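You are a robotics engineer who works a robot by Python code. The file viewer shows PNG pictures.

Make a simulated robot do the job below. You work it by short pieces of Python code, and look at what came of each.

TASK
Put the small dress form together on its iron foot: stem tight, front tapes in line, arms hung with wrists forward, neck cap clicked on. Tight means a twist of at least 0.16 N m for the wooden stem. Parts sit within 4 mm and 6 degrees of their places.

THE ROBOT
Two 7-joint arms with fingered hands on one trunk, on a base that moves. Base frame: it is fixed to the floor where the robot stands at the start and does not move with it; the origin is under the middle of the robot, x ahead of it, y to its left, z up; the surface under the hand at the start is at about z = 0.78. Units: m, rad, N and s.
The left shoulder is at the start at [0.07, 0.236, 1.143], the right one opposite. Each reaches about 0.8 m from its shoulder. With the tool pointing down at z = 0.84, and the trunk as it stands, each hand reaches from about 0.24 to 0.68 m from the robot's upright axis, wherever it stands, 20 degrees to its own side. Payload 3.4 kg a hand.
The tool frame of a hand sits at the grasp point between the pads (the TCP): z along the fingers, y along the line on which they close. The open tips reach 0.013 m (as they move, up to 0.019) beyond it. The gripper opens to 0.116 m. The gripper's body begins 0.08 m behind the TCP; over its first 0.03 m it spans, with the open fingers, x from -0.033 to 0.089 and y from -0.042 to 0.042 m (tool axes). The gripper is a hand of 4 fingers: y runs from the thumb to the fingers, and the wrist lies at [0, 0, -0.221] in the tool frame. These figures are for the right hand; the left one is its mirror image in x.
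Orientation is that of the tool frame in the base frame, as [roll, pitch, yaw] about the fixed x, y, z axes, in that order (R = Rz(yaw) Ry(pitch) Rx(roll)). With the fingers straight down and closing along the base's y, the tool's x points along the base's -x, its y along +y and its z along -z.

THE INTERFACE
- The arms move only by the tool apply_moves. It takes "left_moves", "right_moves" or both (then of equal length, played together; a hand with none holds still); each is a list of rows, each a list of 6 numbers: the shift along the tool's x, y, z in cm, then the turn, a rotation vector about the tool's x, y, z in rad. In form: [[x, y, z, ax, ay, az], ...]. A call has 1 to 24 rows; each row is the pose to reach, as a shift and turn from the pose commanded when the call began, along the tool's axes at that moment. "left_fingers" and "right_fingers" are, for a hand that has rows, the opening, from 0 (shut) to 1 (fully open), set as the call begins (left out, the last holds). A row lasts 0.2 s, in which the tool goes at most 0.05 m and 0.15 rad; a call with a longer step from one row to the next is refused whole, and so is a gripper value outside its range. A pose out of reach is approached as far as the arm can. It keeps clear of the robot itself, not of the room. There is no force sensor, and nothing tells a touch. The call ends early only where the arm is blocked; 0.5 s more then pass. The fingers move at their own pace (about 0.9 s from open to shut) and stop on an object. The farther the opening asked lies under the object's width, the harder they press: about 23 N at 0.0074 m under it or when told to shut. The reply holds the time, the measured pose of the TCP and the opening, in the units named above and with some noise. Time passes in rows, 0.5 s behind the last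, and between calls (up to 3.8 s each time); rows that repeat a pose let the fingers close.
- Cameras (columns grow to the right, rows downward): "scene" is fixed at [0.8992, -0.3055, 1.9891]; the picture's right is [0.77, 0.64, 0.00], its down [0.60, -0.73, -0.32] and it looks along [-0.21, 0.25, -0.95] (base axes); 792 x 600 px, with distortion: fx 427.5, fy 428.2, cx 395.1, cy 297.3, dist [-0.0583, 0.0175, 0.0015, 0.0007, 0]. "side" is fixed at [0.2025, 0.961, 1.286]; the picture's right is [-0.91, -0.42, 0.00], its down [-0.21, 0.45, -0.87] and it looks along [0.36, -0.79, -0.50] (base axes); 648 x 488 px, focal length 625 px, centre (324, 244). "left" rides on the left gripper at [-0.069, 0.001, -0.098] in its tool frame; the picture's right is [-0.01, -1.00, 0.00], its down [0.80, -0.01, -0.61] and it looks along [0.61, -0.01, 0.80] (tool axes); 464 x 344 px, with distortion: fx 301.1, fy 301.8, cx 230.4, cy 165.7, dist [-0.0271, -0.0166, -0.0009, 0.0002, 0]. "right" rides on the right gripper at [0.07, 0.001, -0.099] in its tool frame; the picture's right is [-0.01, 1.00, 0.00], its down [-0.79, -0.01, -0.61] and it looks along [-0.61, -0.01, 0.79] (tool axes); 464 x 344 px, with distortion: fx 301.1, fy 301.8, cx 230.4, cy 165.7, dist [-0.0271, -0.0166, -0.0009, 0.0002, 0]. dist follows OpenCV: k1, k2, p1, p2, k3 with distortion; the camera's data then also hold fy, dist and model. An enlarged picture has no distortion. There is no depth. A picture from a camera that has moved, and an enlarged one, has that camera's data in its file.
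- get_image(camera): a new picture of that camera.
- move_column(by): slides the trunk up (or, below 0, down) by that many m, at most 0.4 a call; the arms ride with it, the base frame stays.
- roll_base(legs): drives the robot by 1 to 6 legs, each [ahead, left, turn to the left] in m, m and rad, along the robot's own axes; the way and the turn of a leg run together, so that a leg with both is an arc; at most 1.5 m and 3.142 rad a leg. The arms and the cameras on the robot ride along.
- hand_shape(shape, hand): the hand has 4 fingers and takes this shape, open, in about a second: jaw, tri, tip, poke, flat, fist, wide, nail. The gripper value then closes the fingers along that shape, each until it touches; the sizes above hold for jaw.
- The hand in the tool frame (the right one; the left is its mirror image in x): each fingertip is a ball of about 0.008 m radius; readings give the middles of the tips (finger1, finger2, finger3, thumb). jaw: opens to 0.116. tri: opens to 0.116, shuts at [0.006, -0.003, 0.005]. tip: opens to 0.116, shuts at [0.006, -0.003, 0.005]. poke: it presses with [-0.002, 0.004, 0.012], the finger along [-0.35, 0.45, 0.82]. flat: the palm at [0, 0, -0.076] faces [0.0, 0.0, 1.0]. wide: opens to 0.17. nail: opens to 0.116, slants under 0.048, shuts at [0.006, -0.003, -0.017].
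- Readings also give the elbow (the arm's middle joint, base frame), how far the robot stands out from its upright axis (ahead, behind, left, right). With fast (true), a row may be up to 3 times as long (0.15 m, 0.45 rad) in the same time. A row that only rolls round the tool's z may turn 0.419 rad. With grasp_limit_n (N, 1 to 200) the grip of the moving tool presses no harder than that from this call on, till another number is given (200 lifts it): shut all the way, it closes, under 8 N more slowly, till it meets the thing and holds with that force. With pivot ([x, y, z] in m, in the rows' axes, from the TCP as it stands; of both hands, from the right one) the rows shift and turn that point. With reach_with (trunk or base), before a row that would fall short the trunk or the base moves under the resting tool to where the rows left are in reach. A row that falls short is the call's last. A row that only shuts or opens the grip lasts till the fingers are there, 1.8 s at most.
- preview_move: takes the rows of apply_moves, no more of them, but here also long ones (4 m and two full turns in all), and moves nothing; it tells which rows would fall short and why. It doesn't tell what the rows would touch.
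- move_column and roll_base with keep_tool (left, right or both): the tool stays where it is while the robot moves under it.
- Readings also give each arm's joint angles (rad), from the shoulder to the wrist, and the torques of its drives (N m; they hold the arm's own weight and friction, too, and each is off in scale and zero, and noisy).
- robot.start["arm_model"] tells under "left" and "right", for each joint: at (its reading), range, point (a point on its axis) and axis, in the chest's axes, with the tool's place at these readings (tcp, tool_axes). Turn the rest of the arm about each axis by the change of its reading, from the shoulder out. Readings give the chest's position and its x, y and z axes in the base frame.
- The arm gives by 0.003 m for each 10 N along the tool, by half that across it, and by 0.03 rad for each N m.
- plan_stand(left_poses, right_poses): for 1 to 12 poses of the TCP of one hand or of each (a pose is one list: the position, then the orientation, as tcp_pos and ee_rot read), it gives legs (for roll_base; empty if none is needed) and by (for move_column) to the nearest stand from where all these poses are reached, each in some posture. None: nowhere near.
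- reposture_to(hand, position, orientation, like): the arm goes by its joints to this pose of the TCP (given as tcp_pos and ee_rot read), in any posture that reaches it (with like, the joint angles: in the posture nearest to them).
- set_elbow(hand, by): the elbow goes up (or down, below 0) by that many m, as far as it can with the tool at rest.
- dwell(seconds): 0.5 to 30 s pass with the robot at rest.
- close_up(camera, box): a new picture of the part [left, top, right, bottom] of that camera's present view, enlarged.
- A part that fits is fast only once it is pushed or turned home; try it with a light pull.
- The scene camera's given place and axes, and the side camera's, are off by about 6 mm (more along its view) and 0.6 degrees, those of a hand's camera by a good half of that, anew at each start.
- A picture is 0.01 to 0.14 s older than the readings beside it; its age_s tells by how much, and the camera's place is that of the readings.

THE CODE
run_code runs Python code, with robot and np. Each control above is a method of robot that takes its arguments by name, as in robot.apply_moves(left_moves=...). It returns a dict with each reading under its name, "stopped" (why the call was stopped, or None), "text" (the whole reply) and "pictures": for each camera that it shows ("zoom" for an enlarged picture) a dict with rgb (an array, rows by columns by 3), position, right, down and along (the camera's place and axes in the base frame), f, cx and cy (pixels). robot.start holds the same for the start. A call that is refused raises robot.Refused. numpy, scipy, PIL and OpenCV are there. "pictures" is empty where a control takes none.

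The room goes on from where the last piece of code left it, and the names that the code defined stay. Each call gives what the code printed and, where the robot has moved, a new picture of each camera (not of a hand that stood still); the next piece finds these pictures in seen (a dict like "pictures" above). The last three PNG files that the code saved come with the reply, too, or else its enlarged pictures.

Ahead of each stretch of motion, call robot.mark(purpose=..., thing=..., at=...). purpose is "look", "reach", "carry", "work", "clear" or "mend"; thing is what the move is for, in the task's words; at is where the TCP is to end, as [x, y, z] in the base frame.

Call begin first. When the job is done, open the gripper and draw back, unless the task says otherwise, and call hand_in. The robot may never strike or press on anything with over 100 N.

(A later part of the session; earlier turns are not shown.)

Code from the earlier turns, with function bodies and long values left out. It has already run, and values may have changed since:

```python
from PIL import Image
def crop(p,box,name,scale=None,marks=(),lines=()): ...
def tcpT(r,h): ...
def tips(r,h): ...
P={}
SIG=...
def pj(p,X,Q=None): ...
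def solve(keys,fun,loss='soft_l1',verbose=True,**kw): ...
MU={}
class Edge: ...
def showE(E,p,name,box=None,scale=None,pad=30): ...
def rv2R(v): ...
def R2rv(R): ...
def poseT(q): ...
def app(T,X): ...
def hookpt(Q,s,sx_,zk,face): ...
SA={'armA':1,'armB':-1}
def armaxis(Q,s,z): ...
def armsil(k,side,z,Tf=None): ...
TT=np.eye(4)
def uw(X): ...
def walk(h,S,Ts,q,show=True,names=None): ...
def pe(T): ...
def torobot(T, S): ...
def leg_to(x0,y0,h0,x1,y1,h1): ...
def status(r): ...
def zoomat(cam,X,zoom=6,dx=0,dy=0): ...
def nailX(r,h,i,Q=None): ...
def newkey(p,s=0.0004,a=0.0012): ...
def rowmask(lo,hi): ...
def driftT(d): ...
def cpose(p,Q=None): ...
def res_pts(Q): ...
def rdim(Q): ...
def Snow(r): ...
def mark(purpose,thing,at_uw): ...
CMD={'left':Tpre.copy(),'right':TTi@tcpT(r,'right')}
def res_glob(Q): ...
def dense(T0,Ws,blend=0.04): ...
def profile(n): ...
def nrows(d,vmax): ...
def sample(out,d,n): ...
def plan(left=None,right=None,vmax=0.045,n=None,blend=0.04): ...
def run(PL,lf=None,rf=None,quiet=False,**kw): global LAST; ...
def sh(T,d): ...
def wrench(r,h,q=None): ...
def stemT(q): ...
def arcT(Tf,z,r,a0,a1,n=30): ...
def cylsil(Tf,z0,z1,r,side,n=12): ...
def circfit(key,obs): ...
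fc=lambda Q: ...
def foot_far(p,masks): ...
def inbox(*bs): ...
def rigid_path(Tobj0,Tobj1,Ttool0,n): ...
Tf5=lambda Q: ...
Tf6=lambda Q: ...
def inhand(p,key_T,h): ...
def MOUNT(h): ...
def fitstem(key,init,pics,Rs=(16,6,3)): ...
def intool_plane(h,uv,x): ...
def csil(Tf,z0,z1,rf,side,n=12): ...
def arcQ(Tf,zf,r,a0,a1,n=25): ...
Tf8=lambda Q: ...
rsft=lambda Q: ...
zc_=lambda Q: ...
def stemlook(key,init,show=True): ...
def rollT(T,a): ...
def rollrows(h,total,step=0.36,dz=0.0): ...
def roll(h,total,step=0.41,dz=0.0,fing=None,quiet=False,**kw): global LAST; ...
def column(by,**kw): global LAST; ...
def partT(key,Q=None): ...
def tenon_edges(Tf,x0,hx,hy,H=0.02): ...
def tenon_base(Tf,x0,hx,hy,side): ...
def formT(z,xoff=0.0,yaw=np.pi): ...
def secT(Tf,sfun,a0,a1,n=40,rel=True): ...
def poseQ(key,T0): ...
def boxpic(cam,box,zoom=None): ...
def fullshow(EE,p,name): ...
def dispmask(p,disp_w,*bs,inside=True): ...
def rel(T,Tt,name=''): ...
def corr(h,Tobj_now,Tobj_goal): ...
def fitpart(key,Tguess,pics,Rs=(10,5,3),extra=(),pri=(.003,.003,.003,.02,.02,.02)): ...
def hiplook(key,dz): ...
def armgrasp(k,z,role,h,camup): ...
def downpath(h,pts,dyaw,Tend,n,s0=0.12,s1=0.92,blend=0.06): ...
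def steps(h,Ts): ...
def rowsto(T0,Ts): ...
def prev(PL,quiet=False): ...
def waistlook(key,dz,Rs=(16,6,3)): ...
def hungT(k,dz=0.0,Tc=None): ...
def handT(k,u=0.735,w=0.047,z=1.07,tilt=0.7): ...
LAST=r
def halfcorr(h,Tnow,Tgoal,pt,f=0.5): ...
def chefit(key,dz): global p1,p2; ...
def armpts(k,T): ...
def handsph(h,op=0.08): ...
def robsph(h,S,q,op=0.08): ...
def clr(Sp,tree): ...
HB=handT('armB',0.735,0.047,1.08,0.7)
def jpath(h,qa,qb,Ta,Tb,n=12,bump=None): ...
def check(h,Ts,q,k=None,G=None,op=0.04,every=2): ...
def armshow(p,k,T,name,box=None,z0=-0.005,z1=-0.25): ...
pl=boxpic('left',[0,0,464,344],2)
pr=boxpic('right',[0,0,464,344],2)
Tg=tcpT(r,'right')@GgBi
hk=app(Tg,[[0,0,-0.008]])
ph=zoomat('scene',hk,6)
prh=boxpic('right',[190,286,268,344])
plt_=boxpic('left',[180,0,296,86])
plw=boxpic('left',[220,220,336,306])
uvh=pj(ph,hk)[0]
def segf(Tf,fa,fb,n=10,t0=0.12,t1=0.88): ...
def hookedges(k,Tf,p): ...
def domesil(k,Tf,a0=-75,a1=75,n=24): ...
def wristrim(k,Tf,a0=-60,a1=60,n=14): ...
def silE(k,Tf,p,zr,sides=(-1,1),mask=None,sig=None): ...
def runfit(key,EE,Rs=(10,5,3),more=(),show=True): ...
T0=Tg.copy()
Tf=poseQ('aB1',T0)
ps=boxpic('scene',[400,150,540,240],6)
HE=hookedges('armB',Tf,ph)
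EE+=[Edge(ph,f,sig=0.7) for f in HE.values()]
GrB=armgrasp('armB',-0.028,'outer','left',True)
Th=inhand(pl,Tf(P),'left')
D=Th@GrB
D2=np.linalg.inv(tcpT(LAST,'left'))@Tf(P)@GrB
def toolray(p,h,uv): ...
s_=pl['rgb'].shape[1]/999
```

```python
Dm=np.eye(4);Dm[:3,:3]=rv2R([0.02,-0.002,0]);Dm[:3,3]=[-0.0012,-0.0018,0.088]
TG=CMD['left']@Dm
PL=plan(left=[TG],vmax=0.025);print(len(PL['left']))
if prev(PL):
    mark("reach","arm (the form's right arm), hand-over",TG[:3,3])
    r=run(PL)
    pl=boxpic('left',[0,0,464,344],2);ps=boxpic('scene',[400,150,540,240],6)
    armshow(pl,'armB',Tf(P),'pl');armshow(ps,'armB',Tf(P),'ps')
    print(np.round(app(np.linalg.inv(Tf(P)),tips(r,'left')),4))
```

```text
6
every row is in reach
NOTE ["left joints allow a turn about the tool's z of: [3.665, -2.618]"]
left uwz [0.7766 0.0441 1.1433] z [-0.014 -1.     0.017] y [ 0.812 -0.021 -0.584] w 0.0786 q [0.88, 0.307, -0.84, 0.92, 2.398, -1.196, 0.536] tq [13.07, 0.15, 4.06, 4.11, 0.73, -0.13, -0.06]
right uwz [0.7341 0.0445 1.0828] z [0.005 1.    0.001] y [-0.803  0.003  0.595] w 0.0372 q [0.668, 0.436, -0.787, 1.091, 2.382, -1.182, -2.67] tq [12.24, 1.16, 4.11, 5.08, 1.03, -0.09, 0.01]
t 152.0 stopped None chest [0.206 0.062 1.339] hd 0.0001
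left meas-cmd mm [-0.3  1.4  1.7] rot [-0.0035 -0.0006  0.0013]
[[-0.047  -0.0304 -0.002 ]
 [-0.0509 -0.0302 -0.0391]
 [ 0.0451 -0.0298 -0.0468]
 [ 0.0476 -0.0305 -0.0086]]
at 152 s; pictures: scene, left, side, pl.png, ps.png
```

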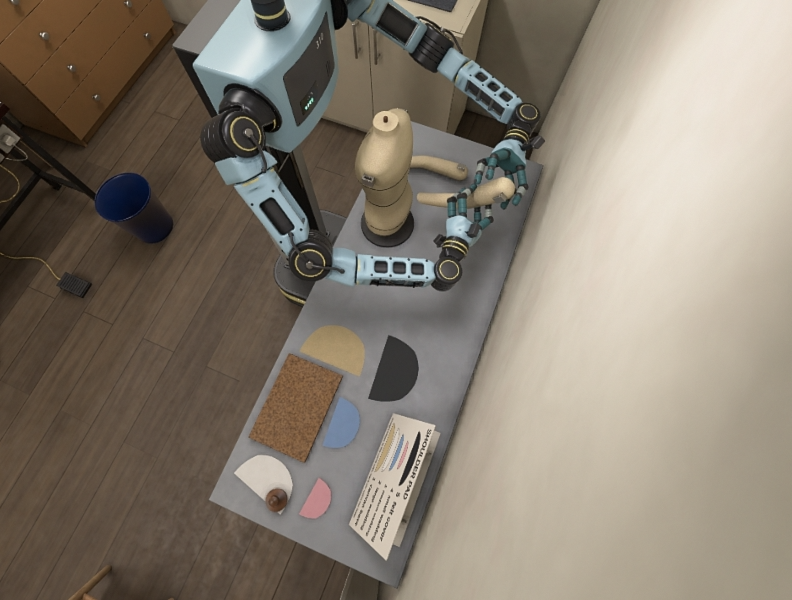

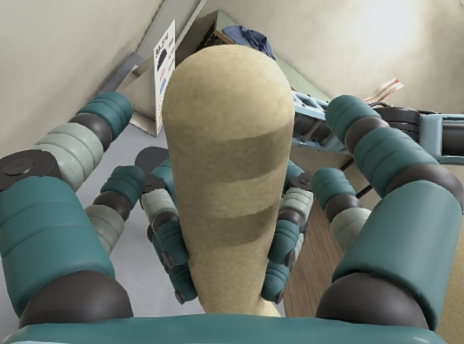

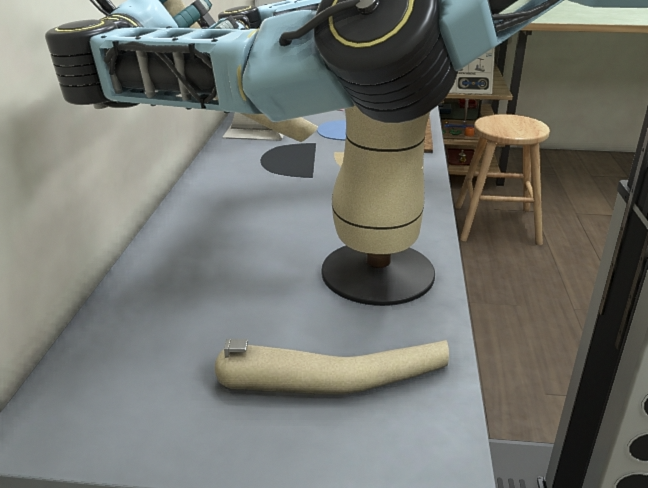

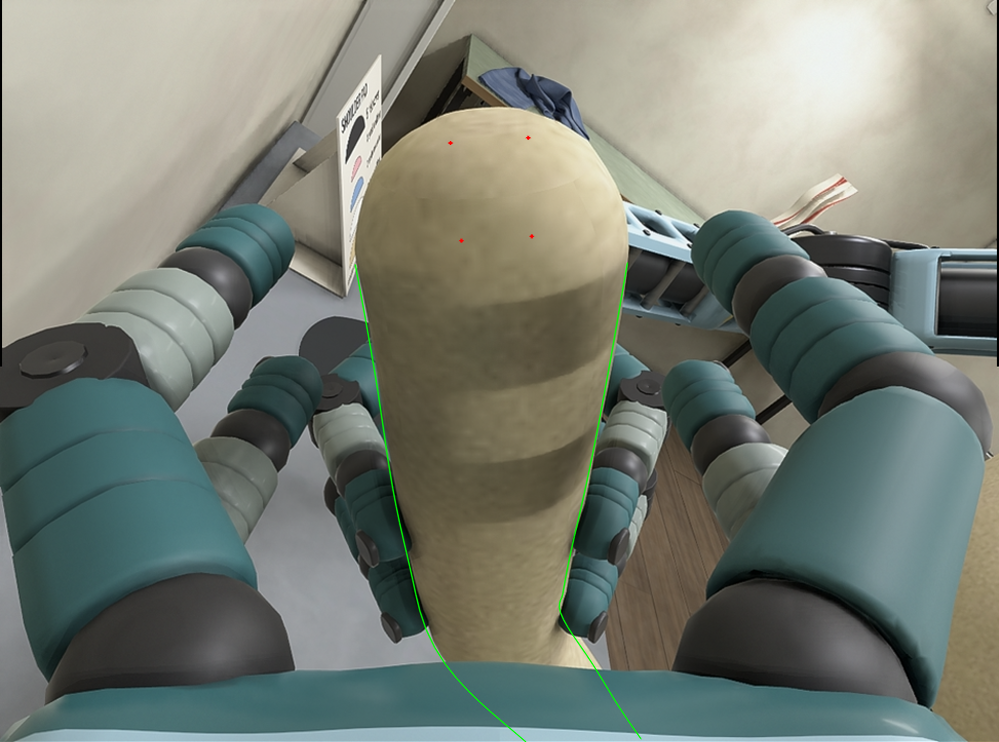

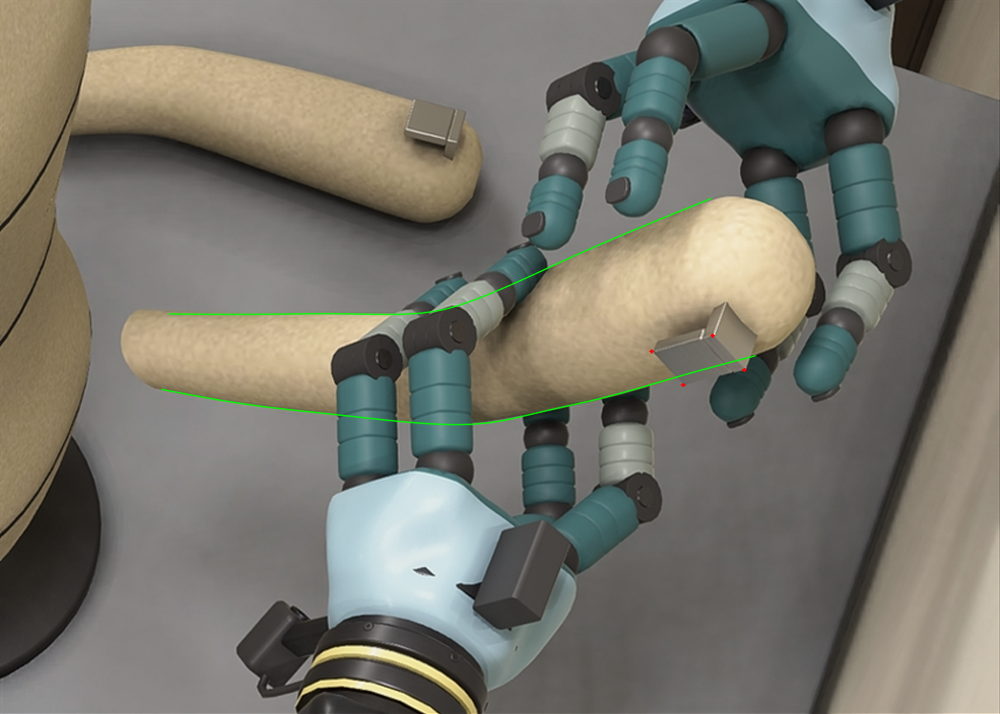

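```python
r=run({'left':[CMD['left'].copy()]},lf=0.28)
print(r['left_fingertips'],r['right_fingertips'])
pl=boxpic('left',[0,0,464,344],2);ps=boxpic('scene',[400,150,540,240],6)
armshow(pl,'armB',Tf(P),'pl');armshow(ps,'armB',Tf(P),'ps');
```

```text
NOTE ["left joints allow a turn about the tool's z of: [3.665, -2.618]"]
left uwz [0.7765 0.0432 1.143 ] z [-0.012 -1.     0.017] y [ 0.813 -0.019 -0.582] w 0.0437 q [0.88, 0.305, -0.84, 0.922, 2.396, -1.192, 0.536] tq [12.91, 0.82, 4.08, 3.91, 0.7, -0.08, 0.03]
right uwz [0.7342 0.0448 1.0828] z [0.003 1.    0.001] y [-0.803  0.002  0.595] w 0.0372 q [0.668, 0.436, -0.787, 1.093, 2.382, -1.182, -2.669] tq [12.72, 1.96, 4.18, 5.26, 1.05, -0.11, 0.03]
t 153.3 stopped None chest [0.206 0.062 1.339] hd 0.0001
left meas-cmd mm [-0.4  0.5  1.4] rot [-0.0035 -0.0026  0.0033]
[[-0.0192, 0.0313, 0.0051], [0.0195, 0.0292, 0.0053], [0.0181, -0.0282, 0.0044], [-0.019, -0.0292, 0.0041]] [[0.0191, 0.0257, 0.0039], [-0.0195, 0.027, 0.0039], [-0.0191, -0.0264, 0.004], [0.0184, -0.024, 0.0042]]
at 153 s; pictures: scene, left, side, pl.png, ps.png
```

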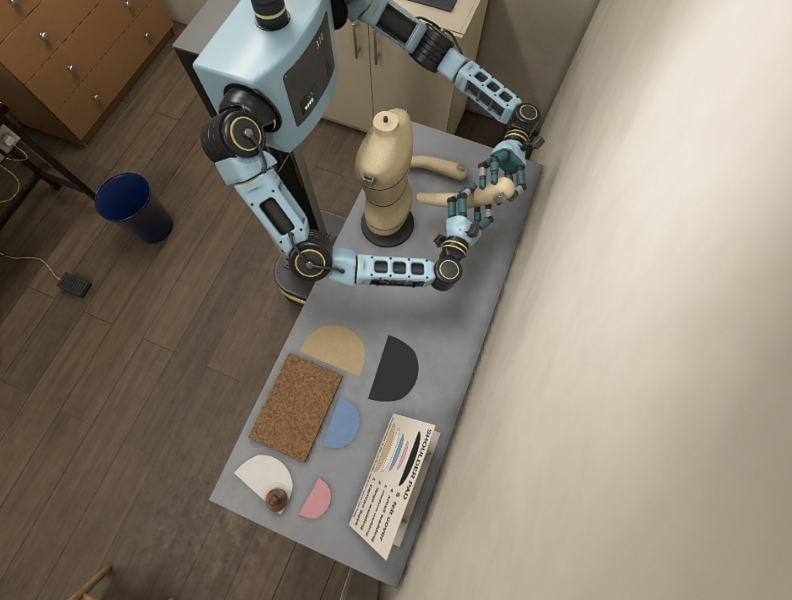

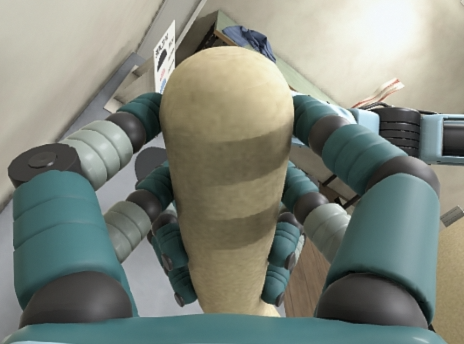

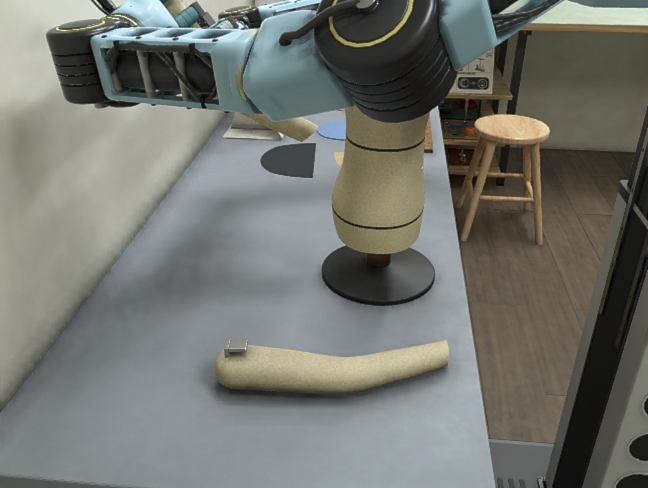

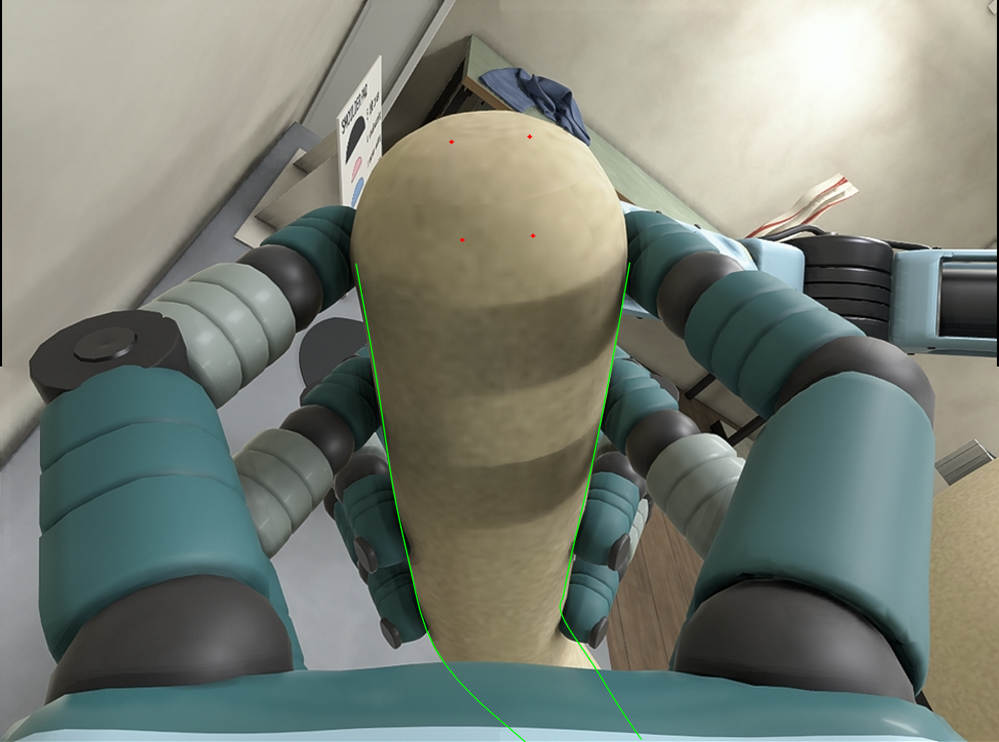

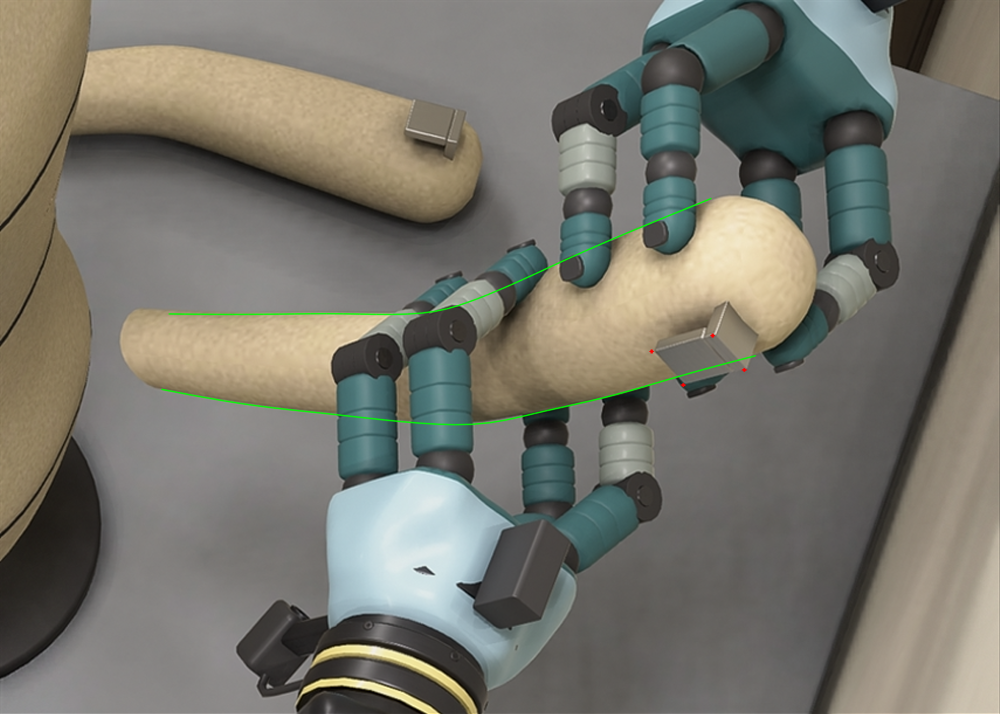

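```python
TG=sh(CMD['right'],[0.0,-0.075,0.0])
PL=plan(right=[TG],vmax=0.03);PL['right']=[CMD['right'].copy()]+PL['right']
mark("clear","arm (the form's right arm), handed over",TG[:3,3])
r=run(PL,rf=0.68)
print(r['left_fingertips'])
pl=boxpic('left',[0,0,464,344],2);pr=boxpic('right',[0,0,464,344],2);ps=boxpic('scene',[400,150,540,240],6)
armshow(pl,'armB',Tf(P),'pl');armshow(ps,'armB',Tf(P),'ps');armshow(pr,'armB',Tf(P),'pr');
```

```text
NOTE ["right joints allow a turn about the tool's z of: [5.76, -0.349]"]
left uwz [0.7765 0.0433 1.1428] z [-0.014 -1.     0.017] y [ 0.813 -0.021 -0.582] w 0.0435 q [0.88, 0.305, -0.84, 0.92, 2.398, -1.194, 0.536] tq [13.46, 0.18, 4.36, 4.43, 0.88, -0.15, 0.0]
right uwz [ 0.7335 -0.0303  1.0831] z [0.002 1.    0.002] y [-0.804  0.001  0.595] w 0.0776 q [0.628, 0.522, -0.654, 1.051, 2.365, -1.354, -2.672] tq [12.25, 3.31, 3.98, 4.67, 0.96, -0.18, 0.04]
t 155.9 stopped None chest [0.208 0.062 1.338] hd 0.0001
right meas-cmd mm [-1.5 -2.3  3.1] rot [ 0.0023  0.0003 -0.0023]
[[-0.0192, 0.0313, 0.0051], [0.0191, 0.0301, 0.0052], [0.02, -0.028, 0.0042], [-0.019, -0.0292, 0.0041]]
at 156 s; pictures: scene, right, side, pl.png, ps.png, pr.png
```

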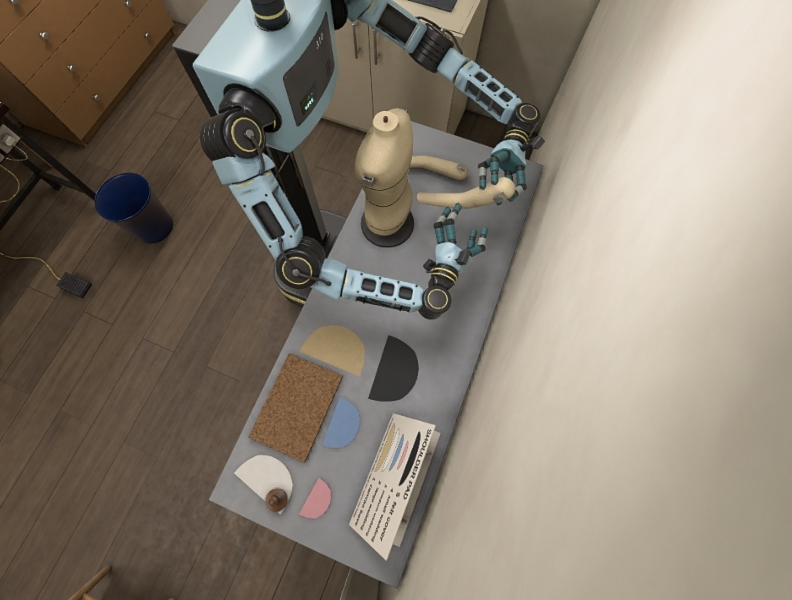

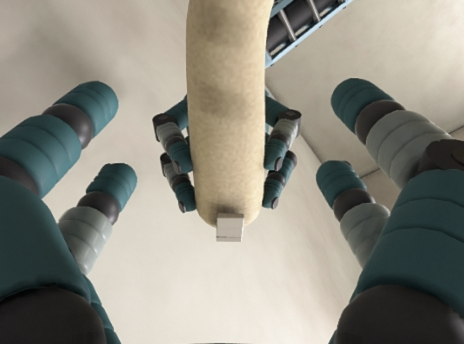

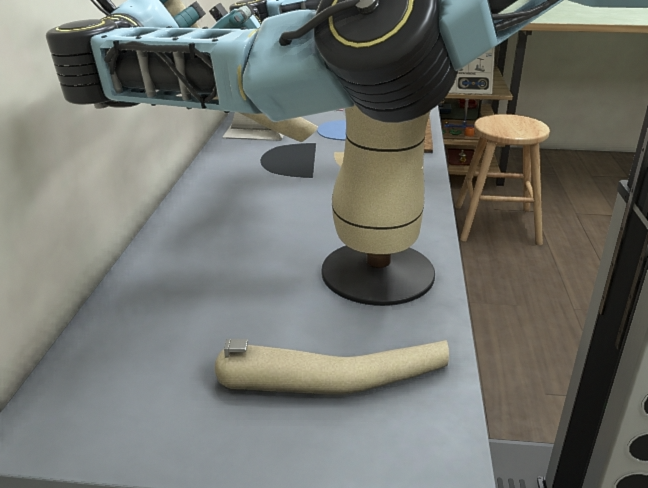

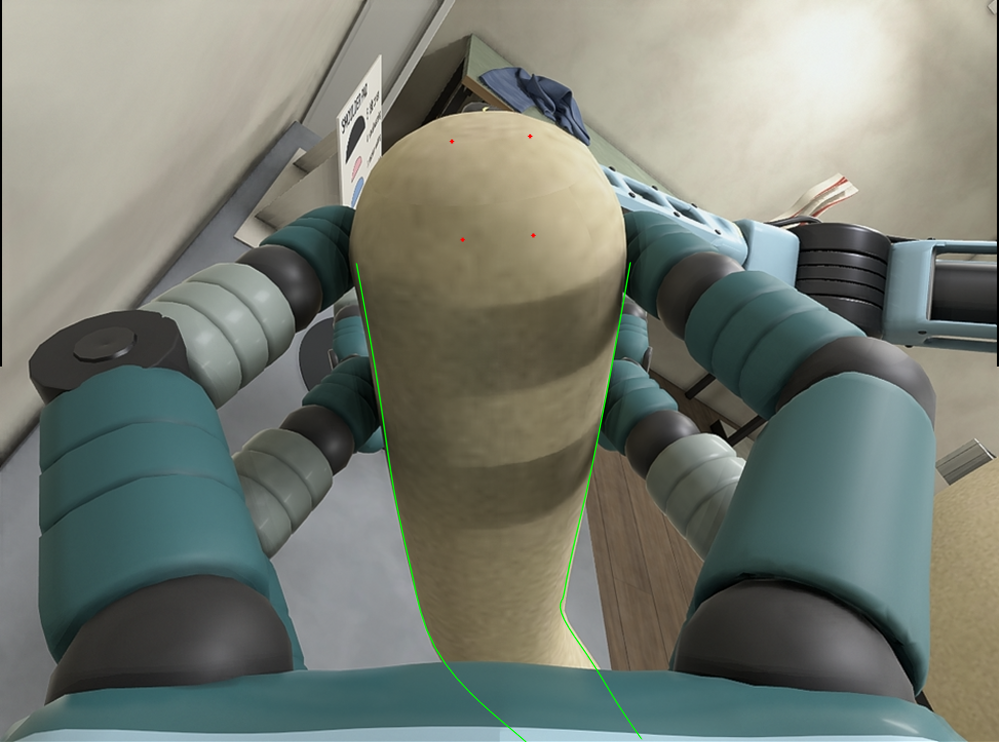

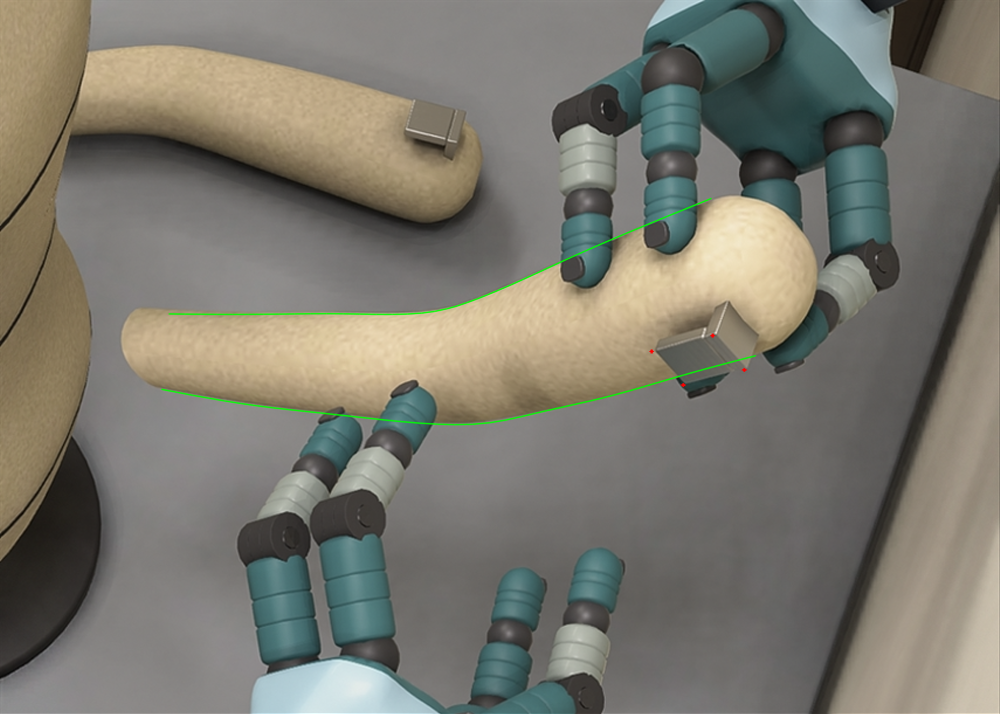

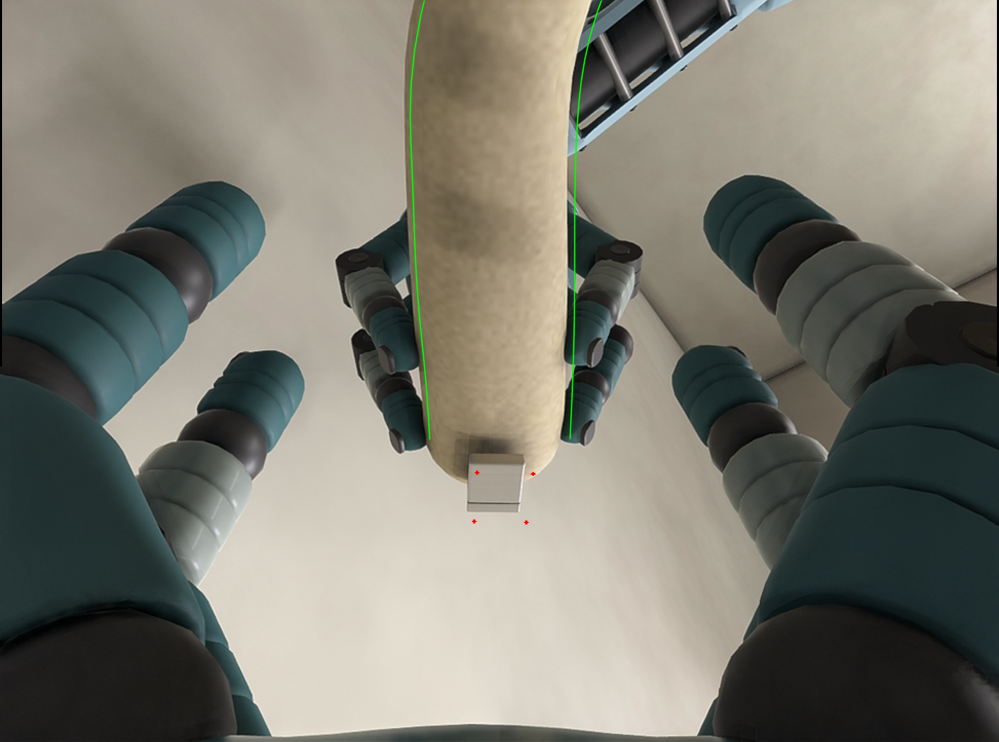

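```python
TfB1=Tf
Tf=poseQ('aB2',TfB1(P));SIG['aB2']=[.003]*3+[.03]*3
SIG[pr['key']]=[.003]*3+[.004]*3;SIG[pl['key']]=[.0015]*3+[.003]*3
ph=zoomat('scene',app(Tf(P),[[0,0,-0.008]]),6);pw=zoomat('side',app(Tf(P),[[0.03,-0.035,-0.24]]),6)
prh=boxpic('right',[190,195,268,253]);prh['key']=pr['key']
TfA=poseQ('aA1',poseT(P['armA']));SIG['aA1']=[.003]*3+[.03]*3
pA1=boxpic('side',[205,320,460,410],6);pA2=boxpic('scene',[405,140,480,195],6)
armshow(pA1,'armA',TfA(P),'pA1');armshow(pw,'armB',Tf(P),'pw');armshow(prh,'armB',Tf(P),'prh');
```

```text
at 156 s; pictures: pA1.png, pw.png, prh.png
```

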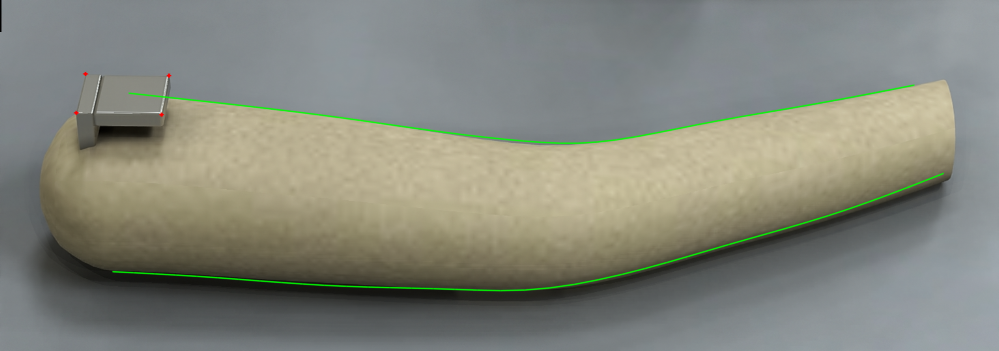

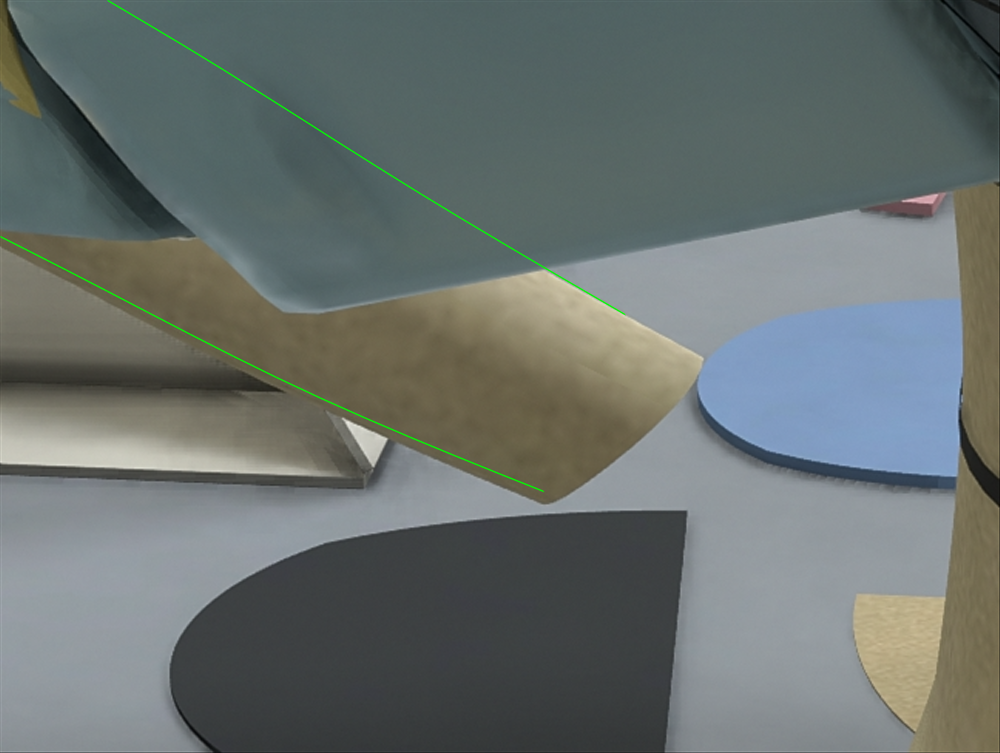

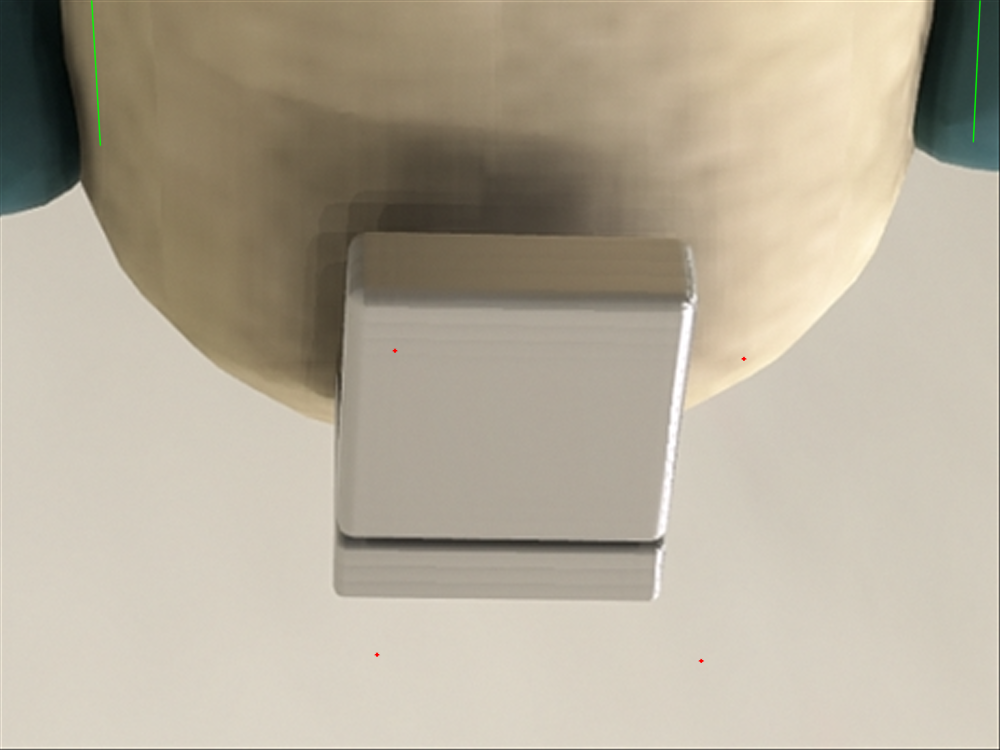

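```python
for k_,s_ in(('armx',0.001),('armr',0.0007)): MU[k_]=P[k_].copy();SIG[k_]=[s_]*9
MU['army']=P['army'].copy();SIG['army']=[0.001,0.01];MU['hook']=P['hook'].copy();SIG['hook']=[0.0003,0.0002,0.0005,0.0003]
MU['wend']=np.array([-0.2615])
BACK={k_:P[k_].copy() for k_ in('armx','armr','army','hook','wend')}
EE=silE('armB',Tf,pl,[(-0.07,-0.12)])+silE('armB',Tf,pr,[(-0.065,-0.13)])
EE+=silE('armB',Tf,ps,[(-0.08,-0.25)],mask=dispmask(ps,1000,(290,370,450,470),inside=False))+[Edge(ps,wristrim('armB',Tf))]
EE+=silE('armB',Tf,pw,[(-0.17,-0.255)],mask=dispmask(pw,1000,(0,235,200,400),(200,315,560,520),(560,280,720,400)))+[Edge(pw,wristrim('armB',Tf))]
EE+=[Edge(ph,f,sig=0.7) for f in hookedges('armB',Tf,ph).values()]
runfit('aB2',EE,Rs=(18,10),show=False)
EE+=[Edge(prh,f,sig=2.0) for n_,f in hookedges('armB',Tf,prh).items() if n_ in('xp_in','xm_in','in_top','out_bot')]
runfit('aB2',EE,Rs=(25,14,8,4),show=False)
EA=silE('armA',TfA,pA1,[(-0.03,-0.255)],sig=2.5)+silE('armA',TfA,pA2,[(-0.03,-0.16)])+[Edge(pA1,wristrim('armA',TfA))]
EA+=[Edge(p_,f,sig=0.8) for p_ in(pA1,pA2) for f in hookedges('armA',TfA,p_).values()]
runfit('aA1',EA,Rs=(6,4),show=False)
SD=runfit('aB2',EE+EA,Rs=(6,4,3),more=['aA1','armx','armr','army','hook','wend'])
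for k_ in BACK: print(k_,np.round(P[k_],4),np.round(1000*(P[k_]-BACK[k_]),1))
print(P[pr['key']],P[pl['key']],P['aA1'])
rel(Tf(P),HB);print(np.round(np.linalg.inv(Tf(P))@tcpT(LAST,'left'),4))
fullshow(EA,pA1,'pA1');fullshow(EE,pw,'pw');fullshow(EE,prh,'prh');
```

```text
rms 0.83 n 557
sd [0.0002 0.0005 0.0007 0.0073 0.0035 0.0061] [(12, 0.5), (12, 0.4), (15, 0.5), (16, 1.1), (28, 0.5), (42, 1.0), (8, 1.2), (4, 0.5), (19, 0.5), (4, 1.3), (10, 0.5), (4, 1.0), (3, 1.4), (9, 0.4), (9, 2.1), (10, 0.9), (10, 1.0), (10, 1.1), (10, 0.9), (56, 0.9), (55, 0.8), (32, 0.4), (32, 0.8), (10, 1.3), (4, 0.8), (10, 0.7), (10, 0.5), (10, 0.9), (10, 0.8), (10, 2.1), (4, 1.7), (10, 0.4), (10, 0.7), (10, 0.5)]
armx [ 0.0002 -0.0028 -0.0049 -0.0072 -0.0075 -0.0044  0.0082  0.0215  0.0371] [-0.  -0.7  0.3  0.6  0.8  0.8  0.6  0.3  0.1]
armr [0.0261 0.025  0.024  0.0221 0.021  0.0198 0.0185 0.0169 0.0148] [ 0.  -0.2 -0.2 -0.2 -0.3  0.1  0.3  0.3  0.7]
army [ 0.0307 -0.0169] [-0.2  0.6]
hook [0.0085 0.0018 0.019  0.0046] [-0.3 -0.5 -0.6 -0.3]
wend [-0.2612] [0.3]
[ 0.0003  0.0044  0.0026 -0.0077  0.0001 -0.013 ] [-0.0012 -0.0009  0.0008 -0.0007  0.0005  0.0001] [-0.0002  0.0005  0.0003 -0.0601 -0.0287 -0.023 ]
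 offset mm [-0.34 -6.06  0.23] rot [ 0.0124  0.0107 -0.0001]
[[-0.0887 -0.9956  0.0293  0.0006]
 [ 0.0158  0.028   0.9995 -0.0348]
 [-0.9959  0.0892  0.0132 -0.0235]
 [ 0.      0.      0.      1.    ]]
at 156 s; pictures: pA1.png, pw.png, prh.png
```

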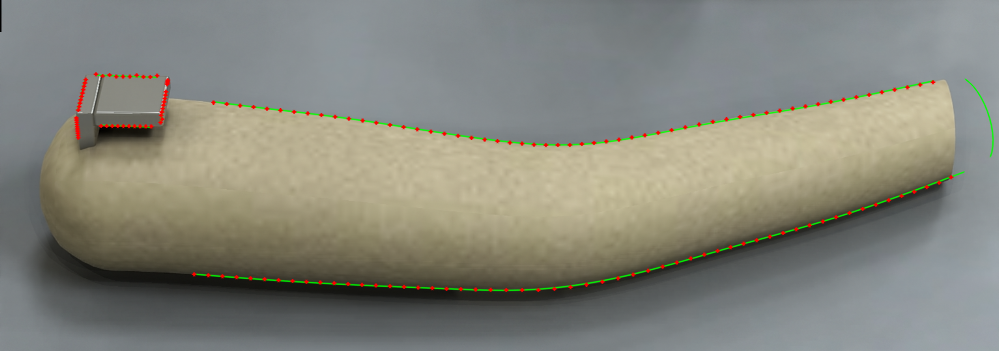

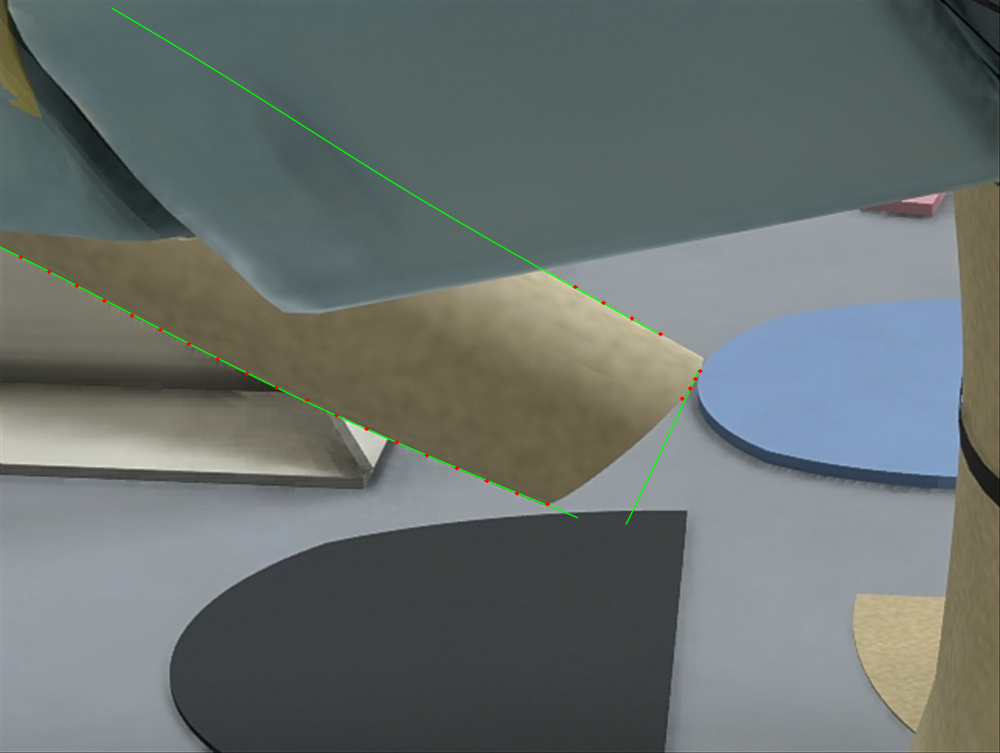

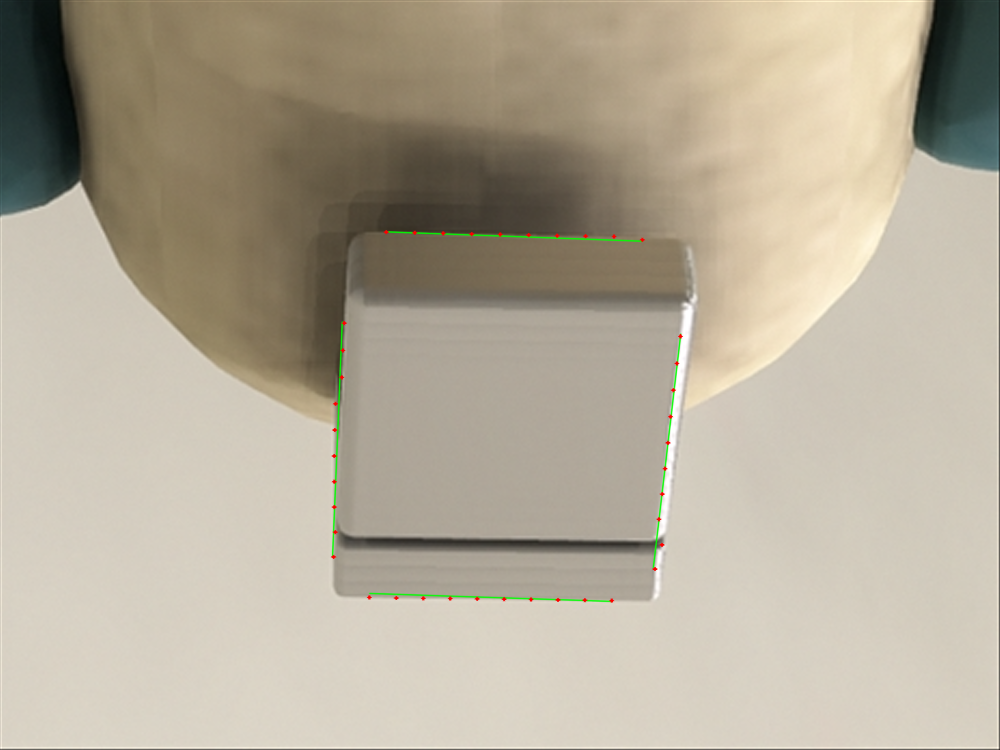

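```python
for k_ in BACK: P[k_]=BACK[k_].copy()
P['wend']=np.array([-0.253,0.0145]);MU['wend']=P['wend'].copy();SIG['wend']=[0.005,0.002]
def wristrim(k,Tf,a0=-70,a1=70,n=16):
    th=np.radians(np.linspace(a0,a1,n))
    def f(Q,p):
        T=Tf(Q);C,t,r_=armaxis(Q,SA[k],np.array(Q['wend'][:1]));C=C[0];t=np.array([0,0,1.]);r_=Q['wend'][1]
        o=(cpose(p,Q)[1]-T[:3,3])@T[:3,:3]-C;e=o-t*(o@t);e/=np.linalg.norm(e);e=e*np.sign(o@t);s2=np.cross(t,e)
        return app(T,C+r_*(np.cos(th)[:,None]*e+np.sin(th)[:,None]*s2))
    return f
RHO=0.0007
def boxedge(Tf,fbox,ax,sg,n=10,t0=0.12,t1=0.88,rho=RHO):
    """edge of a rounded box (fbox(Q) -> lo, hi) along axis ax, on the sides sg (dict axis: +-1), as an outline"""
    t=np.linspace(t0,t1,n)
    def f(Q,p):
        T=Tf(Q);lo,hi=fbox(Q);X=np.zeros((n,3));X[:,ax]=lo[ax]+(hi[ax]-lo[ax])*t;out=np.zeros(3)
        for j,s_ in sg.items(): X[:,j]=hi[j]-rho if s_>0 else lo[j]+rho;out[j]=s_
        o=(cpose(p,Q)[1]-T[:3,3])@T[:3,:3];m=np.cross(np.eye(3)[ax],o-X[n//2]);m/=np.linalg.norm(m);m*=np.sign(m@out)
        return app(T,X+rho*m)
    return f
def hookedges(k,Tf,p):
    s=SA[k];T=Tf(P);o=(cpose(p)[1]-T[:3,3])@T[:3,:3];E={}
    def blade(Q): hw,ht,L,hb=Q['hook'];return np.array([-hw,-ht,-L]),np.array([hw,ht,0])
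    def both(Q): hw,ht,L,hb=Q['hook'];return np.array([-hw,-ht,-L]),np.array([hw,ht,hb])
    def bridge(Q): hw,ht,L,hb=Q['hook'];y=sorted([-s*ht,s*0.009]);return np.array([-hw,y[0],0]),np.array([hw,y[1],hb])
    hw,ht,L,hb=P['hook'];vis={'xp':o[0]>hw,'xm':o[0]<-hw,'in':-s*o[1]>ht,'out':s*o[1]>ht,'top':o[2]>hb,'bot':o[2]<-L}
    for sx_,f in((1,'xp'),(-1,'xm')):
        if vis[f]!=vis['in']: E[f+'_in']=boxedge(Tf,both,2,{0:sx_,1:-s})
        if vis[f]!=vis['out']: E[f+'_out']=boxedge(Tf,blade,2,{0:sx_,1:s})
        if vis[f]!=vis['top']: E[f+'_top']=boxedge(Tf,bridge,1,{0:sx_,2:1})
        if vis[f]!=vis['bot']: E[f+'_bot']=boxedge(Tf,blade,1,{0:sx_,2:-1},4,.3,.7)
    if vis['in']!=vis['top']: E['in_top']=boxedge(Tf,both,0,{1:-s,2:1})
    if vis['in']!=vis['bot']: E['in_bot']=boxedge(Tf,blade,0,{1:-s,2:-1})
    if vis['out']!=vis['bot']: E['out_bot']=boxedge(Tf,blade,0,{1:s,2:-1})
    return E
P['aA1']=np.zeros(6);SIG['aA1']=[.002]*3+[.015]*3
EE=silE('armB',Tf,pl,[(-0.07,-0.12)])+silE('armB',Tf,pr,[(-0.065,-0.13)])
EE+=silE('armB',Tf,ps,[(-0.08,-0.245)],mask=dispmask(ps,1000,(290,370,450,470),inside=False))+[Edge(ps,wristrim('armB',Tf))]
EE+=silE('armB',Tf,pw,[(-0.17,-0.248)],mask=dispmask(pw,1000,(0,235,200,400),(200,315,560,520),(560,280,720,400)))+[Edge(pw,wristrim('armB',Tf))]
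EE+=[Edge(ph,f,sig=0.7) for f in hookedges('armB',Tf,ph).values()]
EE+=[Edge(prh,f,sig=2.0) for n_,f in hookedges('armB',Tf,prh).items() if n_ in('xp_in','xm_in','in_top','out_bot')]
EA=silE('armA',TfA,pA1,[(-0.03,-0.248)],sig=2.5)+silE('armA',TfA,pA2,[(-0.03,-0.16)])+[Edge(pA1,wristrim('armA',TfA))]
EA+=[Edge(p_,f,sig=0.8) for p_ in(pA1,pA2) for f in hookedges('armA',TfA,p_).values()]
SD=runfit('aB2',[e for e in EE+EA if e.sig>1],Rs=(12,8),more=['aA1','wend'],show=False)
SD=runfit('aB2',EE+EA,Rs=(5,4,3),more=['aA1','armx','armr','army','hook','wend'])
for k_ in BACK: print(k_,np.round(P[k_],4))
print(P[pr['key']],P[pl['key']],P['aA1'])
rel(Tf(P),HB);print(np.round(np.linalg.inv(Tf(P))@tcpT(LAST,'left'),4))
fullshow(EA,pA1,'pA1');fullshow(EE,pw,'pw');fullshow(EE,ps,'ps');
```

```text
rms 0.82 n 588
sd [0.0002 0.0003 0.0005 0.0065 0.0029 0.0058] [(12, 0.4), (12, 0.5), (16, 0.8), (16, 0.4), (26, 0.5), (41, 0.8), (16, 1.1), (2, 0.2), (18, 0.8), (16, 0.9), (10, 0.6), (4, 0.4), (8, 0.7), (10, 0.6), (10, 1.2), (10, 1.6), (10, 1.3), (10, 0.6), (10, 0.7), (54, 1.0), (53, 0.8), (32, 0.3), (32, 0.6), (15, 1.7), (10, 1.2), (1, 0.3), (10, 0.2), (10, 0.4), (10, 1.7), (10, 0.4), (10, 1.9), (4, 0.8), (10, 1.1), (10, 0.7), (10, 2.3)]
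armx [ 0.0003 -0.0022 -0.0048 -0.0075 -0.008  -0.0049  0.0079  0.0211  0.0368]
armr [0.0261 0.025  0.024  0.0221 0.021  0.0199 0.0185 0.0169 0.0147]
army [ 0.0306 -0.0346]
hook [0.0088 0.0023 0.0199 0.0049]
wend [-0.2547  0.0148]
[ 0.0012  0.0013  0.001  -0.004   0.002  -0.0021] [-0.0013 -0.0003  0.0003 -0.0004  0.0007 -0.0001] [-0.0004  0.0006  0.0003 -0.0325 -0.0006 -0.0077]
 offset mm [-0.88 -3.33  0.83] rot [-0.048   0.0195 -0.0179]
[[-0.0971 -0.995  -0.0235  0.0013]
 [-0.0234 -0.0213  0.9995 -0.0328]
 [-0.995   0.0976 -0.0212 -0.0225]
 [ 0.      0.      0.      1.    ]]
at 156 s; pictures: pA1.png, pw.png, ps.png
```

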